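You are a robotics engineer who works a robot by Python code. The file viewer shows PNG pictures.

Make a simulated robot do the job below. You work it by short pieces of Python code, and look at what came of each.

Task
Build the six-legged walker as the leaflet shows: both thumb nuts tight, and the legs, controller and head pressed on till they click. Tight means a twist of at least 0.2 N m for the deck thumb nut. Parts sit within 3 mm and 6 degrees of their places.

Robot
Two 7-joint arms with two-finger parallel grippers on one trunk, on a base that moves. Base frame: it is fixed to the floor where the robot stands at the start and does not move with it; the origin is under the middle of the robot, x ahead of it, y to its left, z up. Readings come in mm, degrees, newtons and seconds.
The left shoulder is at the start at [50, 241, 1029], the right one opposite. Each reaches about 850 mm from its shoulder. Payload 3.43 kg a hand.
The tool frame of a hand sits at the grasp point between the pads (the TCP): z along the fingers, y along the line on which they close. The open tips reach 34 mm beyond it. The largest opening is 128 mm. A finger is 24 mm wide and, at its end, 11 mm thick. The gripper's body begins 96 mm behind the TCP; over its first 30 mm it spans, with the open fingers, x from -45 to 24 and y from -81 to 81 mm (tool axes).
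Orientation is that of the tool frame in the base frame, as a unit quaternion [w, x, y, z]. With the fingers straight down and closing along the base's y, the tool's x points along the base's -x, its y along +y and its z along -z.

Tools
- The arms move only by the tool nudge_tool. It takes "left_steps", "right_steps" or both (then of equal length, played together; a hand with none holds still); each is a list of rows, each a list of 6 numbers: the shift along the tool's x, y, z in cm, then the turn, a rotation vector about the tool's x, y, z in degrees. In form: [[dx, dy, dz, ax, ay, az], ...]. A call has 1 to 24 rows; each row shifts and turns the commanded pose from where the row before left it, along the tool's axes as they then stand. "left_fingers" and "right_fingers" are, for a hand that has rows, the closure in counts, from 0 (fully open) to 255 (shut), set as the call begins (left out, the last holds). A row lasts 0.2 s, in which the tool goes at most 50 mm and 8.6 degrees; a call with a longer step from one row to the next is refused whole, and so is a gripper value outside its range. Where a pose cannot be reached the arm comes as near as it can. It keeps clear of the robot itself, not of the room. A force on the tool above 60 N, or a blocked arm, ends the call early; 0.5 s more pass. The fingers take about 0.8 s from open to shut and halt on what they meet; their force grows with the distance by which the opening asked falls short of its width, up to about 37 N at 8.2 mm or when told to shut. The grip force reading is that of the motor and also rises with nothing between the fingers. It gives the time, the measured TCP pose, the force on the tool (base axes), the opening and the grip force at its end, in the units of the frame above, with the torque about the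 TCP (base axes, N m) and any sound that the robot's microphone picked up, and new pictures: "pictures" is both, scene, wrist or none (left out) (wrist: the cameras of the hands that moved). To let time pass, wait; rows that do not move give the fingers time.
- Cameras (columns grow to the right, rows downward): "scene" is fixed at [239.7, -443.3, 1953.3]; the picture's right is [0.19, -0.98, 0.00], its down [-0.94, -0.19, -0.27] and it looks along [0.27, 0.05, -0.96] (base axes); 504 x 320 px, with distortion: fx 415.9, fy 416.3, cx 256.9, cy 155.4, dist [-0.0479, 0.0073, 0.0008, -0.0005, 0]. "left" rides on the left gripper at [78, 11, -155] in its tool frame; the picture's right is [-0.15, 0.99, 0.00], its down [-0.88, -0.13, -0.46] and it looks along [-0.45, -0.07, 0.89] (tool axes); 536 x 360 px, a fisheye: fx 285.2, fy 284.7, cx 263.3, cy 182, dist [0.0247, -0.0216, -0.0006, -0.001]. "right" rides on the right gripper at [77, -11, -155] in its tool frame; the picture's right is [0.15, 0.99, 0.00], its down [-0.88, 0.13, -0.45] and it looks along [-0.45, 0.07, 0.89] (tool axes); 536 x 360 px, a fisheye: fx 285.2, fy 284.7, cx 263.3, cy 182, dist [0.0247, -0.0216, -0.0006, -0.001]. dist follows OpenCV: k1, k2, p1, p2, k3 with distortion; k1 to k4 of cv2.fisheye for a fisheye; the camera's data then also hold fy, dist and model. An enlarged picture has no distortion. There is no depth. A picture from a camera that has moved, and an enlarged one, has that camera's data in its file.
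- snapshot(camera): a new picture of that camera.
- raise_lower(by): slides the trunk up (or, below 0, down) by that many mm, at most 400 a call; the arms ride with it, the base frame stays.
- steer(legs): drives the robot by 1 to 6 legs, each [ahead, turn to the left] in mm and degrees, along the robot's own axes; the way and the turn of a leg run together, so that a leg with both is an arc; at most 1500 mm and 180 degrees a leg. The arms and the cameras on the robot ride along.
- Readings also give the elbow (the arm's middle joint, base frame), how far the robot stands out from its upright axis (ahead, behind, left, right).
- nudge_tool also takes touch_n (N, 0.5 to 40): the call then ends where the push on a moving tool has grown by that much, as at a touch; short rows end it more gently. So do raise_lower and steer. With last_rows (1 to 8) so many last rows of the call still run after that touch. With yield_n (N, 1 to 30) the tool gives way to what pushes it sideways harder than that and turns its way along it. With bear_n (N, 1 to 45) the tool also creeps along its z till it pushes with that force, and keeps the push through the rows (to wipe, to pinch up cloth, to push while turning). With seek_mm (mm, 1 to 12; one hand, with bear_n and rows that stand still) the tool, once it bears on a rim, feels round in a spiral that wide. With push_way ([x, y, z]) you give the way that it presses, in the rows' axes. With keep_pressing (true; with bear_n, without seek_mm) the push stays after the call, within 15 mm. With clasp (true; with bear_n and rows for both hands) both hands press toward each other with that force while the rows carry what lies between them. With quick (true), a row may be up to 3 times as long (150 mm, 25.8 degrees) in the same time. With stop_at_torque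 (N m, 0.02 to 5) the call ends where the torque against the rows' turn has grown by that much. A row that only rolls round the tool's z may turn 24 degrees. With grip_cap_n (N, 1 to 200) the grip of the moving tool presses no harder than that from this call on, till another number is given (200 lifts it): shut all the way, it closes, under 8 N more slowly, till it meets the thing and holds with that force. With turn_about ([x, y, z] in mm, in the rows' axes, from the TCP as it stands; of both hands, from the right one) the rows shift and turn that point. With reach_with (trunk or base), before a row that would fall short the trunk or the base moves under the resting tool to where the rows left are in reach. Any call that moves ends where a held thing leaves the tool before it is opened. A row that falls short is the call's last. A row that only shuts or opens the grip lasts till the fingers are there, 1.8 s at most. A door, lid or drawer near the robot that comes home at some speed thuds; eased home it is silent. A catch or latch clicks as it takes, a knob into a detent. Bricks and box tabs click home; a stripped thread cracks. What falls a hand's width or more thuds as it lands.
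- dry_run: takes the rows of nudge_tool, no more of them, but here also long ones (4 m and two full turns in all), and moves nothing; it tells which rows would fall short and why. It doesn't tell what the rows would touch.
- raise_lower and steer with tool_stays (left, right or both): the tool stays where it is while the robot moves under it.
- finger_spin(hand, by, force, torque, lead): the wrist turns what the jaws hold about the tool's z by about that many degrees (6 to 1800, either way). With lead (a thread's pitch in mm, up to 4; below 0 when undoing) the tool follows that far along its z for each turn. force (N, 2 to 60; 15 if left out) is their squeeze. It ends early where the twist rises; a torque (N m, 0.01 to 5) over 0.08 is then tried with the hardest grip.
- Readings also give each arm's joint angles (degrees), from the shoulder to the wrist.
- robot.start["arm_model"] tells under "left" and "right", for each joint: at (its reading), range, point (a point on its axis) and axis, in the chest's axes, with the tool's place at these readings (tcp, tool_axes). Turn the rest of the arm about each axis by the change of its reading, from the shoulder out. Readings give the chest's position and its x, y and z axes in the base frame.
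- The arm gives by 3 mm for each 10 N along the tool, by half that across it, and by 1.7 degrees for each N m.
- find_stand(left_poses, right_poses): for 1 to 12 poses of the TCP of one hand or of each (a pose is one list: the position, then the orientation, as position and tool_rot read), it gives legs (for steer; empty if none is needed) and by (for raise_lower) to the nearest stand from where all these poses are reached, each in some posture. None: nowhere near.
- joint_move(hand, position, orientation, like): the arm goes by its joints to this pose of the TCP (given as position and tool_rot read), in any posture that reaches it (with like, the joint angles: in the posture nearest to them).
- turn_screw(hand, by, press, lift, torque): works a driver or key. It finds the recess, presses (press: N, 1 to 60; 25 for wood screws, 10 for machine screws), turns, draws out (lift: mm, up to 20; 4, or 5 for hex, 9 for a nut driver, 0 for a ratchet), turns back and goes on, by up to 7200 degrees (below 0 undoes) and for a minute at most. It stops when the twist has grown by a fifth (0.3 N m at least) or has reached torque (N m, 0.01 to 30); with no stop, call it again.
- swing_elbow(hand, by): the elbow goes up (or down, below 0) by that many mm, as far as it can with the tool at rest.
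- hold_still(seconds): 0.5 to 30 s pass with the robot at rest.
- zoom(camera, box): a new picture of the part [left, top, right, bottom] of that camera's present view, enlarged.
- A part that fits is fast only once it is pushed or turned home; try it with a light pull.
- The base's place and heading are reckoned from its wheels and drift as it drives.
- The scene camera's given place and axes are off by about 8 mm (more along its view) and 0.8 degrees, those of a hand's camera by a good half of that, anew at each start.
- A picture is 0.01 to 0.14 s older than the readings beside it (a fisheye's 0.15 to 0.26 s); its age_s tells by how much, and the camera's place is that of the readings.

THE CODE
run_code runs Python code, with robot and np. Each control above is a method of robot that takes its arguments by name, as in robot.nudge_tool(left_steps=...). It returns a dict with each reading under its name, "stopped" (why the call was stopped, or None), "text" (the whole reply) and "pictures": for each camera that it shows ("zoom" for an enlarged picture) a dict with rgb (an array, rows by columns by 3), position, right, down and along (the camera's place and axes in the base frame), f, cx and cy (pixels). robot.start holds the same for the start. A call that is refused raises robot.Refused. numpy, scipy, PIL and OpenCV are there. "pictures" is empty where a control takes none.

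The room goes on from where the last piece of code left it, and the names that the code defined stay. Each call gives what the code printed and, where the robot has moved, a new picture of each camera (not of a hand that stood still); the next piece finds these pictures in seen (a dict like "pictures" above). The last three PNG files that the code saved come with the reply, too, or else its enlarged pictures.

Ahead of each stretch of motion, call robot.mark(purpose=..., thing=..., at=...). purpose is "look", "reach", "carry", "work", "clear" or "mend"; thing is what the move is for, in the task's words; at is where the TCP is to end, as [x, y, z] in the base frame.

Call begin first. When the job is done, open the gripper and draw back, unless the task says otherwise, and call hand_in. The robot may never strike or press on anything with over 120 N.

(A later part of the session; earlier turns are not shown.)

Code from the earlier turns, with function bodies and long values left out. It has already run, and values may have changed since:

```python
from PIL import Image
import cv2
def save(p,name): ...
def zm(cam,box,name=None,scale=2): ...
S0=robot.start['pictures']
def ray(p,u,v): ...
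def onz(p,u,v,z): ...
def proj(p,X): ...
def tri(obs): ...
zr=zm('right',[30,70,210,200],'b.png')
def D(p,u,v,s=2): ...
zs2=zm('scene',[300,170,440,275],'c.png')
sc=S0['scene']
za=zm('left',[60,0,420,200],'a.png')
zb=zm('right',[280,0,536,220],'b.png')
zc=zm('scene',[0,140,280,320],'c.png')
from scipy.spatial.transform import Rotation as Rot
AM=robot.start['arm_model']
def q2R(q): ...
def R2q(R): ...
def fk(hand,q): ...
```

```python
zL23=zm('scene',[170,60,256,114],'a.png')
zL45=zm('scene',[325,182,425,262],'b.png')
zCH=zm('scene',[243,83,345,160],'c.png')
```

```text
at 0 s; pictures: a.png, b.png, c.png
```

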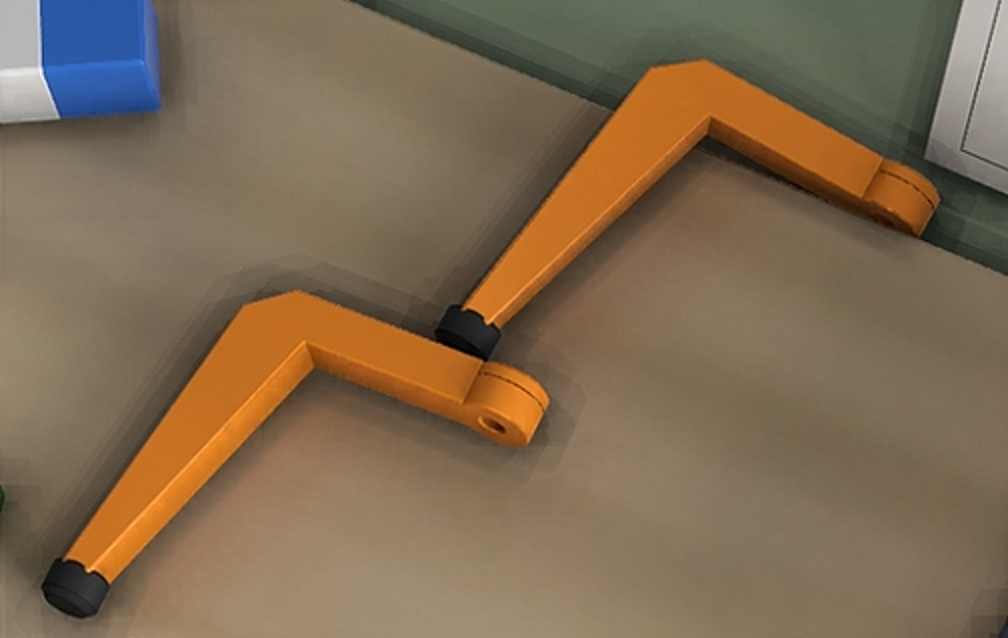

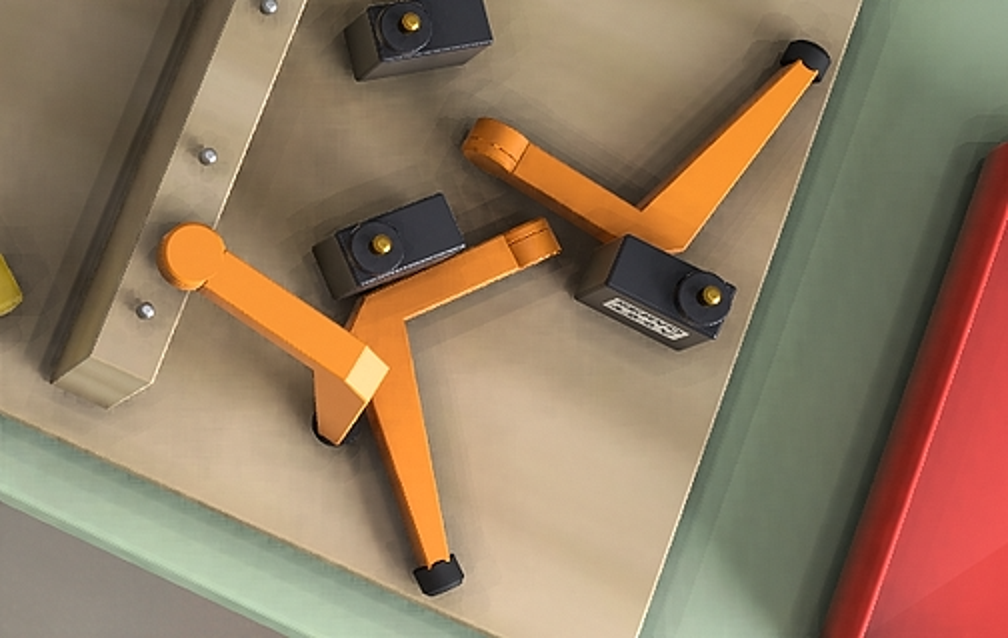

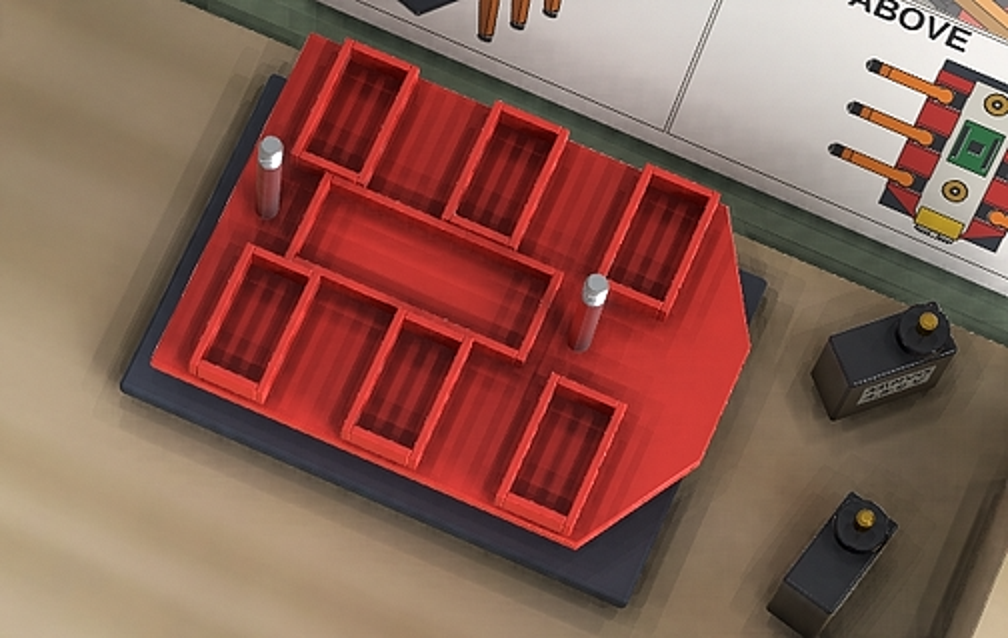

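```python
zb0=860
def P(p,u,v,z,s=2): return onz(*D(p,u,v,s),z)
pts={'hubtop_fem':(481,361),'hubbot_fem':(464,402),'knee_in':(307,343),'knee_o1':(298,291),'knee_o2':(243,307),'foot1':(66,559),'foot2':(95,571)}
L={k:P(zL23,*v,zb0+14) for k,v in pts.items()}
L['socket']=P(zL23,493,424,zb0+9);L['footend']=P(zL23,70,605,zb0+7)
ex=L['knee_o1']-L['hubtop_fem'];ex[2]=0;ex/=np.linalg.norm(ex);ez=np.array([ex[1],-ex[0],0])
for k,v in L.items(): print(k,v,round((v-L['socket'])@ex,1),round((v-L['socket'])@ez,1))
print()
pts={'hubtop_fem':(502,237),'hubbot_fem':(517,267),'knee_in':(403,318),'knee_o1':(365,297),'foot1':(425,566),'foot2':(448,561),'hubtopend':(545,219),'hubbotend':(560,251),'footend':(442,592)}
L={k:P(zL45,*v,zb0+14) for k,v in pts.items()}
ex=L['knee_in']-L['hubbot_fem'];ex[2]=0;ex/=np.linalg.norm(ex);ez=np.array([ex[1],-ex[0],0])
for k,v in L.items(): print(k,v,round((v-L['hubbotend'])@ex,1),round((v-L['hubbotend'])@ez,1))
print()
for k,v,z in [('hubL',(160,255),955),('hubR',(222,257),955),('femA',(225,252),955),('femB',(203,290),955),('kneeA',(367,346),955),('kneeB',(345,381),955)]:
    print(k,P(zL45,*v,z))
print()
for k,v,z in [('stud1',(270,150),945),('stud2',(595,287),945),('p1a',(347,40),905),('p1b',(419,66),905),('p1c',(362,180),905),('p1d',(297,153),905),('p2a',(497,102),905),('p3a',(647,165),905),('p4a',(249,244),905),('p4d',(191,362),905),('bat a',(325,173),905),('bat b',(562,272),905),('bat c',(524,360),905),('base NL',(121,384),863),('base NR',(623,600),863),('base FR',(767,281),863)]:
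    print(k,P(zCH,*v,z))
```

```text
hubtop_fem [ 701.79 -218.76  874.  ] 8.0 12.1
hubbot_fem [ 690.5  -217.16  874.  ] 7.4 0.8
knee_in [ 698.2  -176.37  874.  ] 48.9 0.5
knee_o1 [ 711.16 -171.    874.  ] 56.7 12.1
knee_o2 [ 704.43 -158.91  874.  ] 67.3 3.2
foot1 [ 632.27 -133.04  874.  ] 78.8 -72.6
foot2 [ 630.63 -140.59  874.  ] 71.0 -72.7
socket [ 688.32 -224.3   869.  ] 0.0 0.0
footend [ 623.5 -134.9  867. ] 75.2 -80.8

hubtop_fem [ 450.16 -716.07  874.  ] 15.4 11.7
hubbot_fem [ 441.29 -722.08  874.  ] 15.5 0.9
knee_in [ 417.41 -687.43  874.  ] 57.5 0.9
knee_o1 [ 421.79 -674.34  874.  ] 65.8 12.0
foot1 [ 340.14 -704.36  874.  ] 87.4 -72.3
foot2 [ 343.14 -711.4   874.  ] 79.9 -73.8
hubtopend [ 458.84 -729.29  874.  ] -0.4 11.3
hubbotend [ 449.28 -735.35  874.  ] 0.0 0.0
footend [ 333.14 -710.71  874.  ] 86.2 -81.7

hubL [ 408.61 -594.15  955.  ]
hubR [ 411.69 -612.75  955.  ]
femA [ 413.37 -613.43  955.  ]
femB [ 400.64 -608.51  955.  ]
kneeA [ 393.59 -659.51  955.  ]
kneeB [ 381.91 -654.36  955.  ]

stud1 [ 670.38 -381.59  945.  ]
stud2 [ 644.73 -490.17  945.  ]
p1a [ 731.23 -396.78  905.  ]
p1b [ 726.65 -421.94  905.  ]
p1c [ 682.9 -410.8  905. ]
p1d [ 688.15 -388.06  905.  ]
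p2a [ 718.93 -449.54  905.  ]
p3a [ 706.4 -501.8  905. ]
p4a [ 653.56 -378.68  905.  ]
p4d [ 609.76 -368.08  905.  ]
bat a [ 682.97 -398.42  905.  ]
bat b [ 663.85 -480.63  905.  ]
bat c [ 631.44 -473.63  905.  ]
base NL [ 612.32 -343.53  863.  ]
base NR [ 570.72 -521.09  863.  ]
base FR [ 691.17 -550.79  863.  ]
at 0 s; pictures: none, as the robot has not moved
```

```python
import time
def Rz(a):
    a=np.radians(a);return np.array([[np.cos(a),-np.sin(a),0],[np.sin(a),np.cos(a),0],[0,0,1]])
def Rv(v): return Rot.from_rotvec(np.radians(np.array(v,float))).as_matrix()
RD=np.diag([-1.,1,-1])
def Rdown(yaw): return Rz(yaw)@RD
def rod(a,t):
    K=np.array([[0,-a[2],a[1]],[a[2],0,-a[0]],[-a[1],a[0],0]]);return np.eye(3)+np.sin(t)*K+(1-np.cos(t))*K@K
AX={h:np.array(AM[h]['axis'])/np.linalg.norm(AM[h]['axis'],axis=1)[:,None] for h in AM}
PT={h:np.array(AM[h]['point']) for h in AM}
def fkj(h,q):
    m=AM[h];R=np.eye(3);t=np.zeros(3);pts=[];axs=[]
    for i in range(7):
        a=AX[h][i];p=PT[h][i];pts.append(R@p+t);axs.append(R@a)
        Ri=rod(a,np.radians(q[i]-m['at'][i]));t=R@(p-Ri@p)+t;R=R@Ri
    p=R@np.array(m['tcp'])+t;pts=np.array(pts);axs=np.array(axs)
    J=np.r_[np.cross(axs,p-pts).T,axs.T*200]
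    return p,R@np.array(m['tool_axes']).T,pts,J
def ik(h,p,R,q0,it=150,k=0.05):
    rg=np.array(AM[h]['range']);mid=rg.mean(1);hw=(rg[:,1]-rg[:,0])/2;q=np.array(q0,float)
    for i in range(it):
        pp,RR,pts,J=fkj(h,q)
        e=np.r_[p-pp,200*Rot.from_matrix(R@RR.T).as_rotvec()]
        n=np.linalg.norm(e)
        if n>60:e*=60/n
        Jp=J.T@np.linalg.inv(J@J.T+25*np.eye(6))
        g=-((q-mid)/hw)**5*(k if i<it-10 else 0)
        dq=Jp@e+(np.eye(7)-Jp@J)@g
        q=np.clip(q+np.degrees(dq),rg[:,0],rg[:,1])
    return q,n,pts
TH=-13.4
def T2B(x,y,z=0): return Rz(TH)@np.array([x,y,z],float)
def B2T(p): return Rz(-TH)@np.array(p,float)
zb0=860
items={'chassis':(286,119,905),'battery':(170,64,880),'s1':(142,55,900),'ctrl':(161,106,872),'deck':(142,138,864),'nut1':(180,160,868),'nut2':(367,147,868),'head':(306,213,890),'s2':(341,125,900),'s3':(335,149,900),'s4':(365,186,900),'s5':(363,211,900),'s6':(393,217,900),'leg1':(120,98,870),'leg2':(185,100,870),'leg3':(219,76,870),'leg4':(406,199,870),'leg5':(366,243,870),'leg6':(337,215,955),'leafL':(250,74,848),'leafR':(392,138,848),'tabNL':(74,131,848),'tabN':(400,288,848),'bFL':(146,38,860),'bNL':(89,131,860)}
IT={k:B2T(onz(sc,*v)) for k,v in items.items()}
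for k,v in IT.items(): print(k,v)
for h,q0 in (('left',robot.start['left_joint angles']),('right',robot.start['right_joint angles'])):
    for dz in (-130,-230,-280):
        s=1 if h=='left' else -1
        q,n,pts=ik(h,np.array([480,s*20,dz]),Rdown(0),q0,400,0.2);print(h,dz,q,round(n,1),pts[3])
```

```text
chassis [ 731.27 -280.43  905.  ]
battery [756.67  92.08 880.  ]
s1 [741.08 169.81 900.  ]
ctrl [633.49  56.81 872.  ]
deck [529.87  62.77 864.  ]
nut1 [517.25 -63.42 868.  ]
nut2 [ 763.27 -511.39  868.  ]
head [ 523.33 -428.06  890.  ]
s2 [ 779.43 -421.66  900.  ]
s3 [ 709.84 -431.82  900.  ]
s4 [ 649.49 -539.68  900.  ]
s5 [ 586.61 -557.96  900.  ]
s6 [ 604.09 -633.33  900.  ]
leg1 [607.22 175.72 870.  ]
leg2 [678.28   4.44 870.  ]
leg3 [785.06 -50.05 870.  ]
leg4 [ 671.02 -656.27  870.  ]
leg5 [ 519.85 -599.6   870.  ]
leg6 [ 538.44 -494.66  955.  ]
leafL [ 837.8  -123.25  848.  ]
leafR [ 825.59 -569.01  848.  ]
tabNL [470.29 256.33 848.  ]
tabN [ 453.63 -724.48  848.  ]
bFL [811.41 207.62 860.  ]
bNL [486.52 210.58 860.  ]
left -130 [ 110.23   11.91  -99.09   79.37  -69.7    89.19 -114.26] 0.0 [339.54 285.8  103.33]
left -230 [  97.88   12.88  -99.68   82.96  -81.35   83.17 -111.1 ] 0.0 [354.16 291.07  38.71]
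left -280 [  91.4    12.68  -99.96   82.35  -87.34   80.62 -110.66] 0.0 [356.76 289.99   4.  ]
right -130 [ -62.66  147.     71.16   85.99  -62.15   80.66 -114.01] 144.6 [ 292.21 -394.26  120.13]
right -230 [ -66.    147.     64.48   90.22  -68.99   69.36 -110.8 ] 159.4 [ 300.03 -394.99  101.79]
right -280 [ -66.    147.     59.29   91.27  -71.06   62.31 -109.63] 180.0 [ 300.25 -395.69  100.17]
at 0 s; pictures: none, as the robot has not moved
```

```python
QN={'left':np.array([80,25,-80,85,-80,80,-110.]),'right':np.array([80,25,80,85,80,80,110.])}
for h in('left','right'):
    p,R,pts,J=fkj(h,QN[h]);print(h,p,R[:,2],R[:,0])
s=-1
for q0 in ([80,25,80,85,80,80,110.],[80,25,80,85,-100,-80,-70.],[80,25,-80,85,-80,80,-110.],[80,25,-80,85,80,80,110.],[80,25,-80,85,100,-80,70.]):
    q,n,pts=ik('right',np.array([480,-20,-230]),Rdown(0),q0,400,0.2);print(q,round(n,1),pts[3])
for q0 in ([80,25,-80,85,-80,80,-110.],[80,25,-80,85,100,-80,70.]):
    q,n,pts=ik('left',np.array([480,20,-230]),Rdown(0),q0,400,0.2);print(q,round(n,1),pts[3])
```

```text
left [ 471.6    17.58 -239.56] [-0.15 -0.39 -0.91] [-0.96 -0.16  0.23]
right [ 142.21 -734.73 -181.27] [-0.45 -0.25 -0.86] [-0.74  0.65  0.19]
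[ 45.28 -23.     5.85  95.29 114.48 115.   162.02] 308.9 [ 267.44 -121.89 -187.27]
[ 94.67  13.3  -95.29  82.94  95.05 -86.39  69.28] 0.0 [ 355.5  -292.99   23.26]
[  97.86   12.91  -99.67   82.95  -81.37   83.16 -111.11] 0.0 [ 354.24 -291.1    38.75]
[ 146.55  -23.   -147.     92.21   22.51   46.27  172.  ] 219.1 [ 219.35 -109.79  225.03]
[ 94.67  13.3  -95.29  82.94  95.05 -86.39  69.28] 0.0 [ 355.5  -292.99   23.26]
[  97.88   12.88  -99.68   82.96  -81.35   83.17 -111.1 ] 0.0 [354.16 291.07  38.71]
[ 94.67  13.29 -95.29  82.96  95.04 -86.38  69.29] 0.0 [355.41 293.06  23.08]
at 0 s; pictures: none, as the robot has not moved
```

```python
QA=np.array([98,13,-100,83,-81,83,-111.])
stand=np.array([240,-272.])
for H in (1150,1200):
  print('H',H)
  for h,names in (('left',['battery','s1','ctrl','deck','nut1','leg1','leg2','leg3']),('right',['s2','s4','s5','s6','nut2','head','leg4','leg5','leg6'])):
    for k in names:
        for up in (20,130):
            p=IT[k]-np.r_[stand,H]+[0,0,up]
            s=1 if h=='left' else -1
            q,n,pts=ik(h,p,Rdown(s*60),QA,200,0.2)
            print(h,k,up,q.round(0),round(n,1),pts[3].round(0))
  for h in('left','right'):
    for c in ((780,-218,960),(780,-330,960),(780,-330,1060),(680,-218,960)):
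        p=np.array(c)-np.r_[stand,H];s=1 if h=='left' else -1
        q,n,pts=ik(h,p,Rdown(s*60),QA,200,0.2);print(h,c,q.round(0),round(n,1))
```

```text
H 1150
left battery 20 [ 92.  55. -95.  83. -89.  87. -92.] 0.0 [242. 485.   4.]
left battery 130 [ 109.   53. -101.   80.  -80.   96.  -94.] 0.0 [241. 479.  61.]
left s1 20 [  93.   63.  -94.   80.  -88.   90. -103.] 0.0 [208. 509.   8.]
left s1 130 [ 112.   60. -101.   75.  -81.  100. -105.] 0.0 [211. 500.  60.]
left ctrl 20 [ 86.  71. -89. 116. -93.  88. -75.] 0.0 [169. 528.  -9.]
left ctrl 130 [109.  70. -96. 114. -79.  98. -75.] 0.0 [170. 525.  40.]
left deck 20 [ 60.  88. -67. 137. -96.  86. -70.] 0.0 [ 81. 550.  -9.]
left deck 130 [ 95.  86. -76. 135. -76. 103. -69.] 0.0 [ 91. 549.   8.]
left nut1 20 [ 89.  61. -96. 143. -96.  86. -38.] 0.0 [218. 503.  -5.]
left nut1 130 [114.  60. -94. 140. -69.  92. -40.] 0.0 [207. 500.  69.]
left leg1 20 [ 65.  87. -69. 111. -92.  87. -96.] 0.0 [ 85. 550.  -8.]
left leg1 130 [ 96.  85. -80. 109. -84. 105. -96.] 0.0 [ 95. 548.   8.]
left leg2 20 [ 91.  58. -95. 108. -91.  86. -70.] 0.0 [231. 493.  -0.]
left leg2 130 [ 110.   57. -100.  106.  -77.   94.  -71.] 0.0 [227. 489.  61.]
left leg3 20 [ 92.  36. -98.  79. -87.  84. -78.] 0.0 [312. 409.   7.]
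left leg3 130 [ 107.   35. -102.   77.  -76.   91.  -79.] 0.0 [305. 403.  74.]
right s2 20 [  97.   27. -100.   78.  -83.   85.  -70.] 0.0 [ 333. -367.   30.]
right s2 130 [ 111.   25. -103.   74.  -71.   92.  -73.] 0.0 [ 321. -356.   99.]
right s4 20 [ 96.  60. -96. 115. -88.  88. -65.] 0.0 [ 220. -501.   15.]
right s4 130 [ 116.   58. -100.  111.  -73.   96.  -67.] 0.0 [ 215. -493.   76.]
right s5 20 [ 92.  71. -91. 129. -89.  90. -63.] 0.0 [ 169. -528.    4.]
right s5 130 [116.  68. -96. 124. -71. 100. -63.] 0.0 [ 170. -522.   57.]
right s6 20 [ 85.  80. -83. 121. -90.  92. -79.] 0.0 [ 125. -543.   -4.]
right s6 130 [113.  77. -93. 116. -76. 105. -79.] 0.0 [ 135. -538.   35.]
right nut2 20 [ 92.  42. -97.  86. -88.  84. -76.] 0.0 [ 295. -432.    5.]
right nut2 130 [ 108.   40. -102.   84.  -77.   91.  -78.] 0.0 [ 289. -427.   72.]
right head 20 [  98.   47. -100.  140.  -89.   83.  -28.] 0.0 [ 274. -455.   30.]
right head 130 [119.  47. -94. 135. -65.  88. -33.] 0.0 [ 249. -455.  107.]
right leg4 20 [ 85.  71. -89. 104. -92.  87. -87.] 0.0 [ 168. -529.   -9.]
right leg4 130 [108.  70. -96. 102. -82.  99. -88.] 0.0 [ 170. -525.   37.]
right leg5 20 [ 60.  88. -66. 140. -95.  87. -68.] 0.0 [  79. -550.   -7.]
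right leg5 130 [ 97.  86. -76. 137. -74. 104. -67.] 0.0 [  91. -549.   10.]
right leg6 20 [109.  63. -95. 138. -76.  91. -45.] 0.0 [ 202. -507.   49.]
right leg6 130 [128.  59. -93. 128. -57. 100. -48.] 0.0 [ 191. -496.  107.]
left (780, -218, 960) [ 101.   12. -100.   69.  -77.   87.  -65.] 0.0
left (780, -330, 960) [ 99.  -9. -97.  47. -78.  90. -65.] 0.0
left (780, -330, 1060) [109. -13. -98.  36. -69.  98. -71.] 0.0
left (680, -218, 960) [ 105.   21. -101.   97.  -76.   83.  -47.] 0.0
right (780, -218, 960) [ 99.  -8. -98.  48. -78.  89. -65.] 0.0
right (780, -330, 960) [ 101.   13. -100.   69.  -77.   87.  -65.] 0.0
right (780, -330, 1060) [ 113.   10. -102.   62.  -66.   94.  -70.] 0.0
right (680, -218, 960) [ 104.    2. -100.   81.  -74.   84.  -44.] 0.0
H 1200
left battery 20 [ 84.  55. -92.  82. -92.  82. -93.] 0.0 [244. 483. -22.]
left battery 130 [101.  55. -98.  83. -84.  92. -93.] 0.0 [241. 484.  35.]
left s1 20 [  85.   63.  -91.   79.  -91.   84. -103.] 0.0 [209. 508. -15.]
left s1 130 [ 104.   62.  -98.   78.  -85.   95. -104.] 0.0 [209. 506.  36.]
left ctrl 20 [ 75.  70. -87. 115. -99.  83. -75.] 0.0 [170. 526. -30.]
left ctrl 130 [ 99.  71. -93. 116. -85.  94. -75.] 0.0 [169. 528.  17.]
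left deck 20 [  51.   86.  -69.  135. -105.   80.  -70.] 0.0 [ 87. 549. -21.]
left deck 130 [ 77.  88. -69. 137. -85.  95. -70.] 0.0 [ 82. 550.  -0.]
left nut1 20 [  76.   60.  -95.  141. -108.   85.  -38.] 0.0 [215. 501. -42.]
left nut1 130 [104.  61. -96. 143. -81.  89. -38.] 0.0 [214. 502.  38.]
left leg1 20 [ 57.  86. -69. 109. -96.  80. -96.] 0.0 [ 90. 549. -17.]
left leg1 130 [ 79.  87. -72. 111. -88.  97. -96.] 0.0 [ 87. 550.  -1.]
left leg2 20 [ 82.  57. -93. 107. -97.  82. -70.] 0.0 [233. 491. -28.]
left leg2 130 [101.  58. -98. 108. -84.  90. -70.] 0.0 [229. 493.  33.]
left leg3 20 [ 85.  36. -96.  77. -92.  80. -78.] 0.0 [312. 406. -24.]
left leg3 130 [ 100.   36. -100.   79.  -81.   88.  -78.] 0.0 [309. 408.  44.]
right s2 20 [ 90.  27. -98.  78. -88.  82. -70.] 0.0 [ 335. -366.   -2.]
right s2 130 [ 105.   27. -101.   77.  -76.   89.  -71.] 0.0 [ 328. -363.   68.]
right s4 20 [ 86.  60. -94. 115. -95.  84. -65.] 0.0 [ 221. -500.  -13.]
right s4 130 [107.  60. -98. 114. -79.  93. -66.] 0.0 [ 217. -498.   49.]
right s5 20 [ 80.  71. -89. 128. -97.  86. -63.] 0.0 [ 169. -527.  -20.]
right s5 130 [106.  70. -94. 127. -79.  96. -63.] 0.0 [ 169. -526.   33.]
right s6 20 [ 73.  79. -80. 120. -96.  86. -79.] 0.0 [ 125. -542.  -19.]
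right s6 130 [100.  79. -88. 119. -82.  99. -79.] 0.0 [ 129. -541.   15.]
right nut2 20 [ 85.  41. -96.  84. -93.  80. -76.] 0.0 [ 296. -429.  -25.]
right nut2 130 [ 101.   41. -100.   86.  -82.   88.  -77.] 0.0 [ 292. -431.   42.]
right head 20 [  87.   47. -101.  138. -101.   83.  -28.] 0.0 [ 276. -454.  -14.]
right head 130 [110.  47. -97. 138. -75.  85. -30.] 0.0 [ 262. -455.   76.]
right leg4 20 [ 76.  70. -86. 102. -97.  82. -88.] 0.0 [ 170. -526.  -29.]
right leg4 130 [ 98.  71. -93. 104. -87.  94. -88.] 0.0 [ 168. -528.   15.]
right leg5 20 [  51.   86.  -68.  138. -105.   80.  -68.] 0.0 [  85. -549.  -19.]
right leg5 130 [ 78.  88. -68. 140. -83.  96. -68.] 0.0 [  81. -550.    1.]
right leg6 20 [ 97.  63. -95. 139. -87.  88. -44.] 0.0 [ 207. -509.   18.]
right leg6 130 [120.  61. -94. 134. -64.  96. -47.] 0.0 [ 196. -503.   82.]
left (780, -218, 960) [ 95.  13. -99.  69. -82.  84. -64.] 0.0
left (780, -330, 960) [ 93.  -8. -97.  48. -83.  86. -65.] 0.0
left (780, -330, 1060) [104. -10. -98.  43. -73.  93. -67.] 0.0
left (680, -218, 960) [  98.   21. -101.   97.  -83.   81.  -45.] 0.0
right (780, -218, 960) [ 93.  -7. -97.  49. -83.  86. -64.] 0.0
right (780, -330, 960) [ 95.  13. -99.  70. -82.  84. -64.] 0.0
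right (780, -330, 1060) [ 108.   12. -101.   67.  -71.   90.  -67.] 0.0
right (680, -218, 960) [  97.    2. -100.   81.  -81.   82.  -42.] 0.0
at 0 s; pictures: none, as the robot has not moved
```

```python
def mosaic(cam,box,F,step):
    # stitch sharp enlargements into one pinhole picture
    tiles=[]
    us=np.arange(box[0],box[2]-step[0]*0.1,step[0]*0.9);vs=np.arange(box[1],box[3]-step[1]*0.1,step[1]*0.9)
    W,Hh=(504,320) if cam=='scene' else (536,360)
    for u in us:
        for v in vs:
            u0=min(u,W-step[0]);v0=min(v,Hh-step[1])
            tiles.append(robot.zoom(camera=cam,box=[float(u0),float(v0),float(u0+step[0]),float(v0+step[1])])['pictures']['zoom'])
    x0=min(-t['cx']/t['f'] for t in tiles);y0=min(-t['cy']/t['f'] for t in tiles)
    x1=max((t['rgb'].shape[1]-t['cx'])/t['f'] for t in tiles);y1=max((t['rgb'].shape[0]-t['cy'])/t['f'] for t in tiles)
    w=int((x1-x0)*F);h=int((y1-y0)*F);cx=-x0*F;cy=-y0*F
    out=np.zeros((h,w,3),np.uint8)
    for t in tiles:
        s=F/t['f'];M=np.array([[s,0,cx-s*t['cx']],[0,s,cy-s*t['cy']]])
        im=cv2.warpAffine(t['rgb'],M,(w,h),flags=cv2.INTER_CUBIC)
        m=np.zeros(t['rgb'].shape[:2],np.uint8);m[3:-3,3:-3]=255
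        m=cv2.warpAffine(m,M,(w,h),flags=cv2.INTER_NEAREST)>0
        out[m]=im[m]
    p={k:tiles[0][k] for k in('position','right','down','along')};p.update(f=F,cx=cx,cy=cy,rgb=out)
    return p
t0=time.time()
MS0=mosaic('scene',[70,25,445,275],2500,(84,53))
print(MS0['rgb'].shape,time.time()-t0)
Image.fromarray(MS0['rgb']).save('ms0.jpg',quality=95)
def ortho(p,c,size,z,res,name=None,grid=10,R=None,marks=None):
    # top view at height z; picture up = frame +x, picture left = frame +y ; c in frame coords
    if R is None: R=Rz(TH)
    w=int(size[1]*res);h=int(size[0]*res)
    vv,uu=np.mgrid[0:h,0:w]
    X=np.stack([c[0]+(h/2-vv)/res,c[1]+(w/2-uu)/res,np.full(uu.shape,float(z))],-1).reshape(-1,3)@R.T
    Xc=(X-np.array(p['position']))@np.array([p['right'],p['down'],p['along']]).T
    if p.get('model'): uv=proj(p,X)
    else: uv=np.c_[p['cx']+p['f']*Xc[:,0]/Xc[:,2],p['cy']+p['f']*Xc[:,1]/Xc[:,2]]
    uv=uv.reshape(h,w,2).astype(np.float32)
    im=cv2.remap(p['rgb'],uv[...,0],uv[...,1],cv2.INTER_CUBIC)
    if grid:
        ov=im.copy()
        for x in np.arange(np.ceil((c[0]-size[0]/2)/grid)*grid,c[0]+size[0]/2,grid):
            v=int(round(h/2-(x-c[0])*res));cv2.line(ov,(0,v),(w,v),(0,255,255),1);cv2.putText(im,'%d'%x,(2,v-2),0,0.4,(255,255,255),1);cv2.putText(ov,'%d'%x,(2,v-2),0,0.4,(255,255,255),1)
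        for y in np.arange(np.ceil((c[1]-size[1]/2)/grid)*grid,c[1]+size[1]/2,grid):
            u=int(round(w/2-(y-c[1])*res));cv2.line(ov,(u,0),(u,h),(0,255,255),1);cv2.putText(im,'%d'%y,(u+2,12),0,0.4,(255,255,255),1);cv2.putText(ov,'%d'%y,(u+2,12),0,0.4,(255,255,255),1)
        im=cv2.addWeighted(im,0.75,ov,0.25,0)
    if name: Image.fromarray(im).save(name)
    return im
_=ortho(MS0,(660,-230),(440,940),865,1.7,'a.png',grid=50)
```

```text
(1781, 2362, 3) 39.527385234832764
at 0 s; pictures: a.png
```

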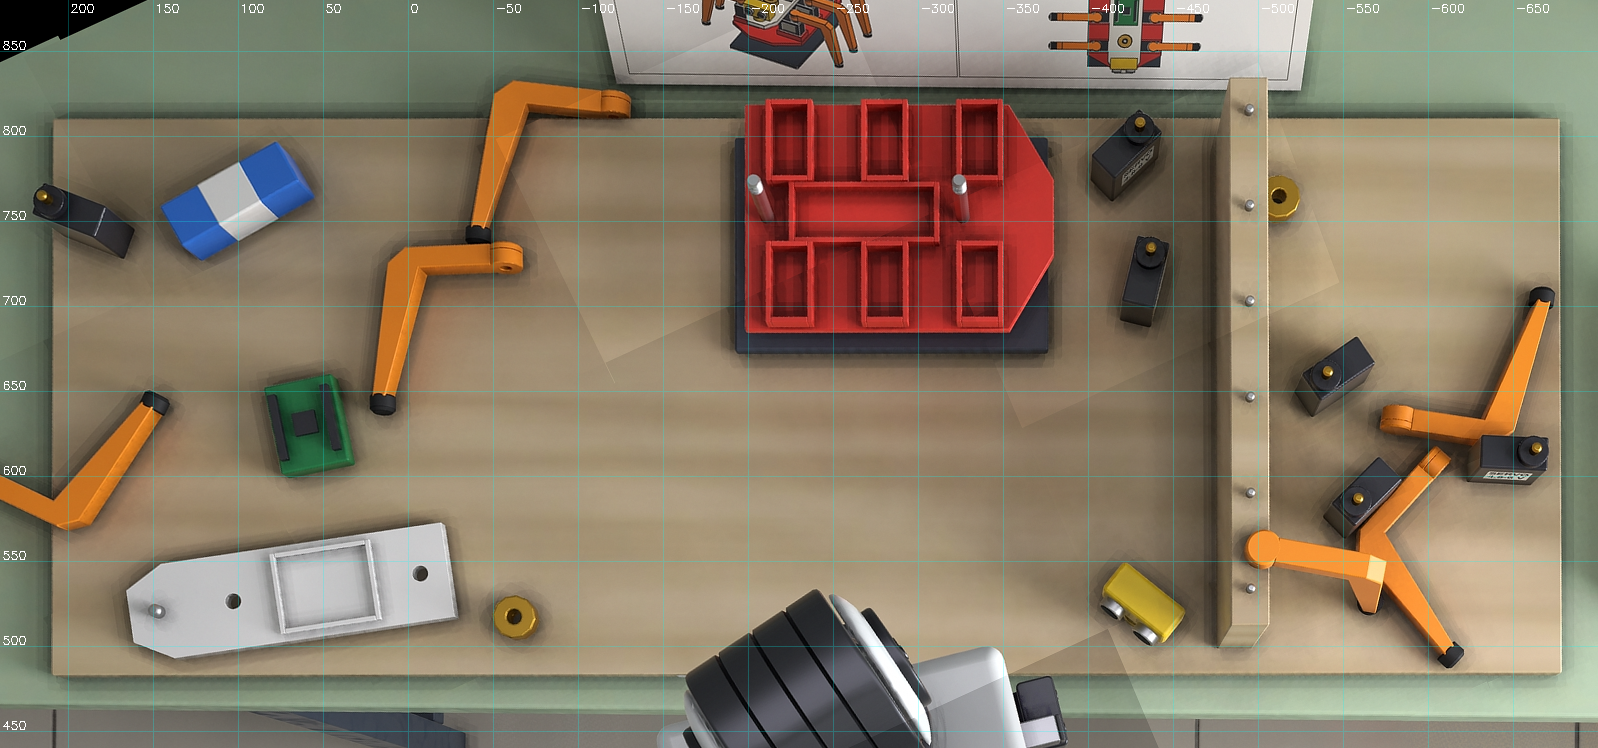

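```python
zLF=zm('scene',[240,0,450,145],'a.png',scale=3)
print(zLF['rgb'].shape)
```

```text
(319, 504, 3)
at 0 s; pictures: a.png
```

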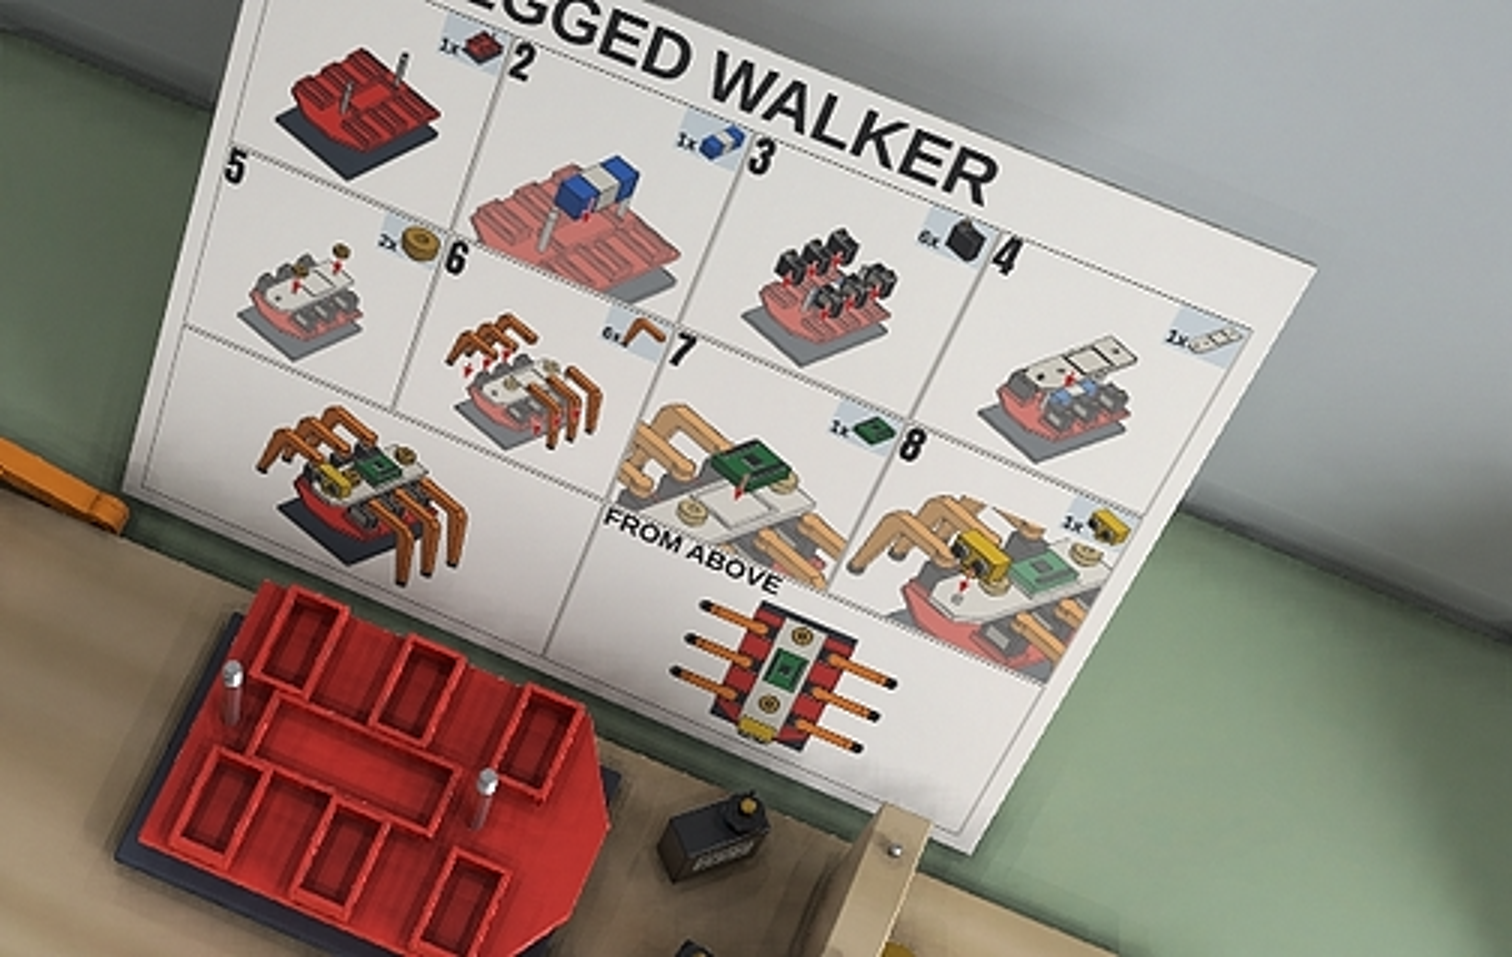

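```python
def nrm(a,b): 
    n=np.cross(ray(*D(zLF,*a,3))[1],ray(*D(zLF,*b,3))[1]);return n/np.linalg.norm(n)
d=np.cross(nrm((123,492),(242,0)),nrm((971,853),(1316,267)));d/=np.linalg.norm(d);d*=np.sign(d[2])
print('up dir',B2T(d),np.degrees(np.arcsin(d[2])))
for z in (850,870):
    BL=P(zLF,123,492,z,3);BR=P(zLF,971,853,z,3);print(B2T(BL),B2T(BR))
    o,r=ray(*D(zLF,1316,267,3));t=np.linalg.lstsq(np.c_[d,-r],o-BR,rcond=None)[0];print(t[0],B2T(BR+d*t[0]))
print('wall foot',B2T(P(zLF,1185,510,850,3)))
```

```text
up dir [ 0.5  -0.    0.87] 60.32637741249311
[ 837.96 -119.75  850.  ] [ 834.93 -526.67  850.  ]
292.25862767422245 [ 979.62 -527.7  1103.93]
[ 828.86 -124.39  870.  ] [ 825.89 -523.93  870.  ]
286.96072814237755 [ 967.95 -524.94 1119.33]
wall foot [1029.19 -558.07  850.  ]
at 0 s; pictures: none, as the robot has not moved
```

```python
from scipy.optimize import brentq
Rr=180;goal=np.array([240,-272.])
f=lambda ph:np.degrees(np.arctan2(-(goal[1]+Rr*(1-np.cos(np.radians(ph)))),goal[0]-Rr*np.sin(np.radians(ph))))-ph
ph=brentq(f,40,85);st=np.array([goal[0]-Rr*np.sin(np.radians(ph)),goal[1]+Rr*(1-np.cos(np.radians(ph)))])
legs=[[0,float(TH-ph)],[float(np.linalg.norm(st)),0],[float(Rr*np.radians(ph)),float(ph)]]
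print(legs)
robot.mark(purpose='reach',thing='chassis of the walker',at=T2B(240+327,-272-389,1275).tolist())
r=robot.raise_lower(by=130)
r=robot.steer(legs=legs)
print(r['text'])
```

```text
[[0, -78.82534098872435], [183.47751905887546, 0], [205.53977060878358, 65.42534098872434]]
clock: 10.1
left_position: [445.3, -454.9, 1314.2]
left_tool_rot: [0.0, 0.126, 0.992, -0.001]
left_ft_force: [0.7, 0.1, -0.5]
left_wrist_torque: [-0.01, 0.01, 0.02]
left_finger_gap: 127.8
left_gripper_force: 0.1
left_joint angles: [143.8, -4.4, -83.5, 58.4, -41.1, 115.1, -102.2]
left_elbow: [443.4, -190.7, 1407.8]
right_position: [388.7, -780.8, 1275.5]
right_tool_rot: [0.0, 0.127, 0.992, 0.0]
right_ft_force: [0.0, -0.4, -1.8]
right_wrist_torque: [-0.01, -0.01, 0.02]
right_finger_gap: 127.7
right_gripper_force: 0.0
right_joint angles: [-1.4, 131.8, 32.4, 86.2, -45.1, 115.0, -160.2]
right_elbow: [119.8, -791.4, 1374.5]
trunk travel left (down, up): [-330.0, 71.0]
robot x, y, heading: [166.3, -322.6, -14.6]
stands out: [372.0, 280.0, 296.0, 536.0]
chest position: [169.7, -322.7, 1158.8]
chest axes: [[0.9676, -0.2525, -0.0003], [0.2525, 0.9676, -0.0001], [0.0003, 0.0, 1.0]]
at 10 s; pictures: scene, right, left
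```

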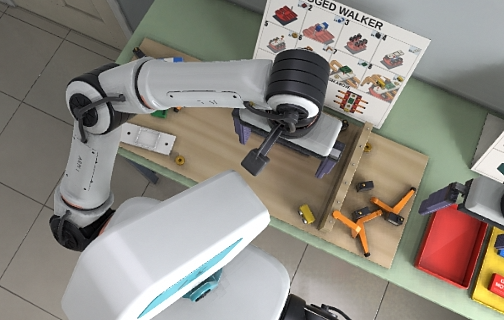

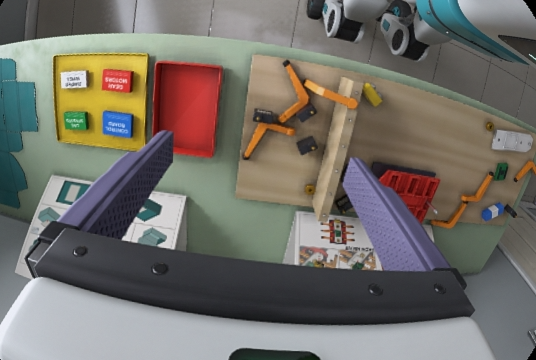

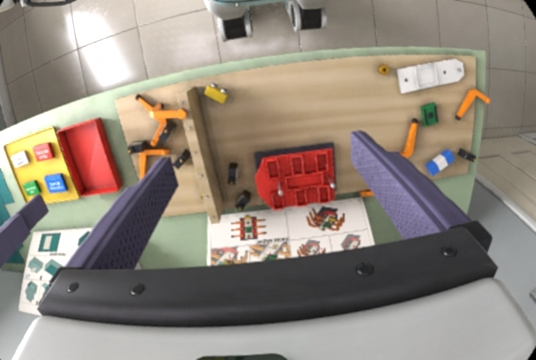

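```python
R1=r
V={}
V['L1']=mosaic('left',[100,40,500,240],1300,(100,100))
V['R1']=mosaic('right',[225,45,536,245],1300,(100,100))
for k in V: print(k,V[k]['rgb'].shape,V[k]['position'])
_=ortho(V['L1'],(660,-230),(440,940),865,1.7,'a.png',grid=50)
_=ortho(V['R1'],(660,-230),(440,940),865,1.7,'b.png',grid=50)
```

```text
L1 (2575, 3089, 3) [ 371.4 -424.1 1468. ]
R1 (2575, 2377, 3) [ 310.1 -772.1 1434.8]
at 10 s; pictures: a.png, b.png
```

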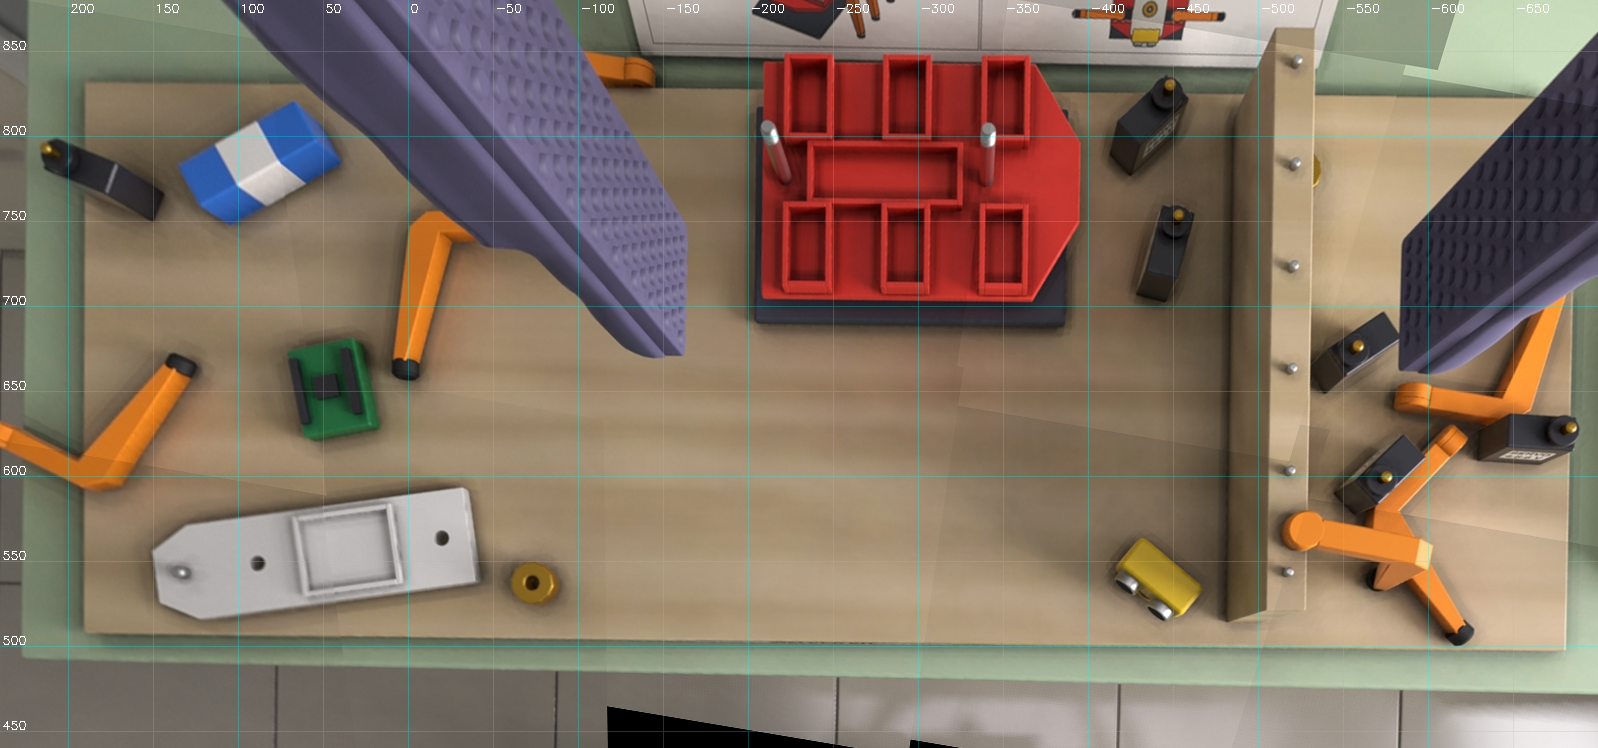

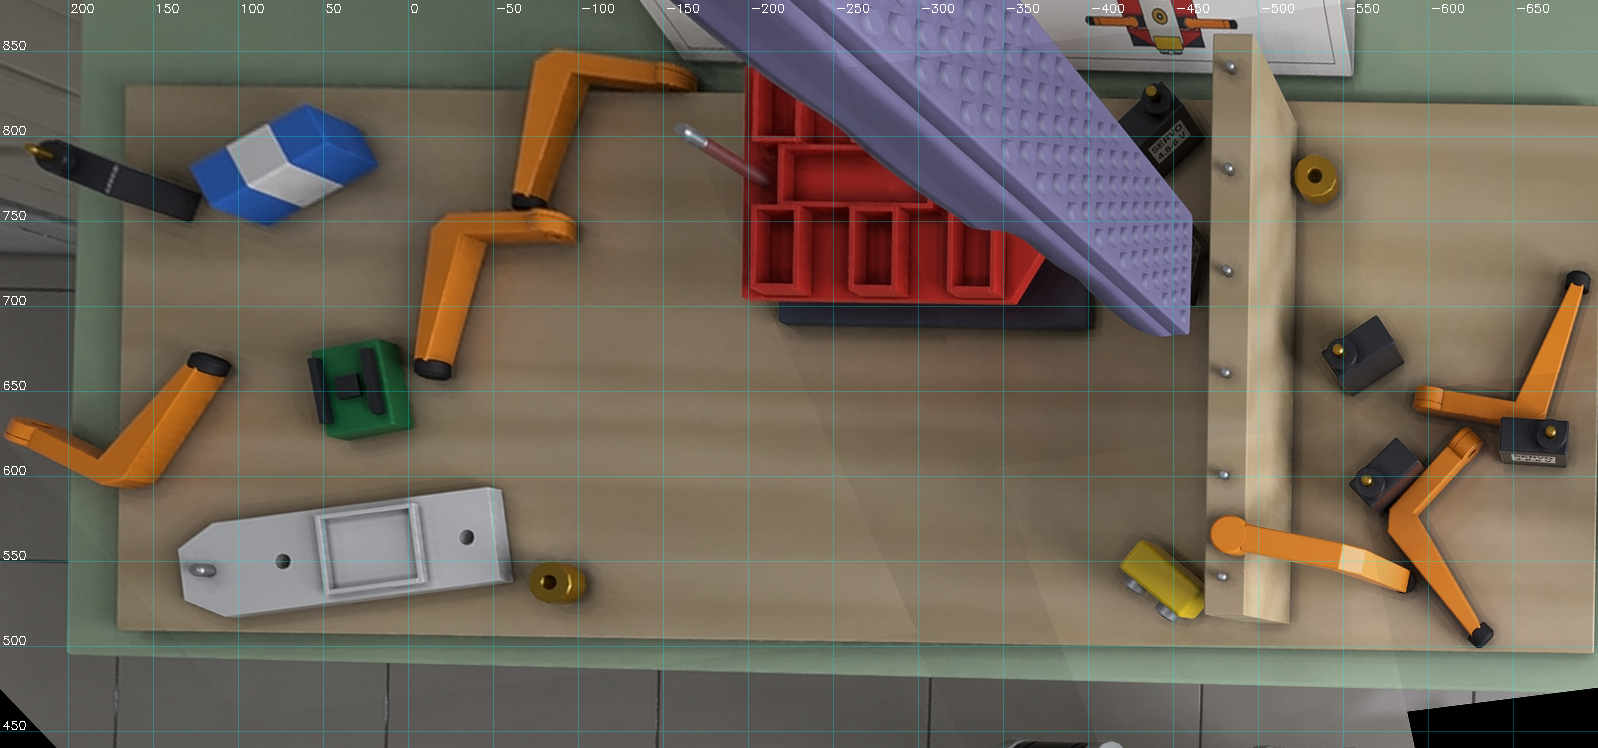

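```python
V['S0']=MS0
FZ={}
ims=[]
for h in('left','right'):
    for nm,box in (('a',[130,120,200,200]),('b',[335,120,405,200])):
        z=robot.zoom(camera=h,box=box)['pictures']['zoom'];FZ[h+nm]=z;ims.append(z['rgb'])
im=np.vstack([np.hstack(ims[:2]),np.hstack(ims[2:])]);print(im.shape)
Image.fromarray(im).save('a.png')
```

```text
(1072, 1072, 3)
at 10 s; pictures: a.png
```

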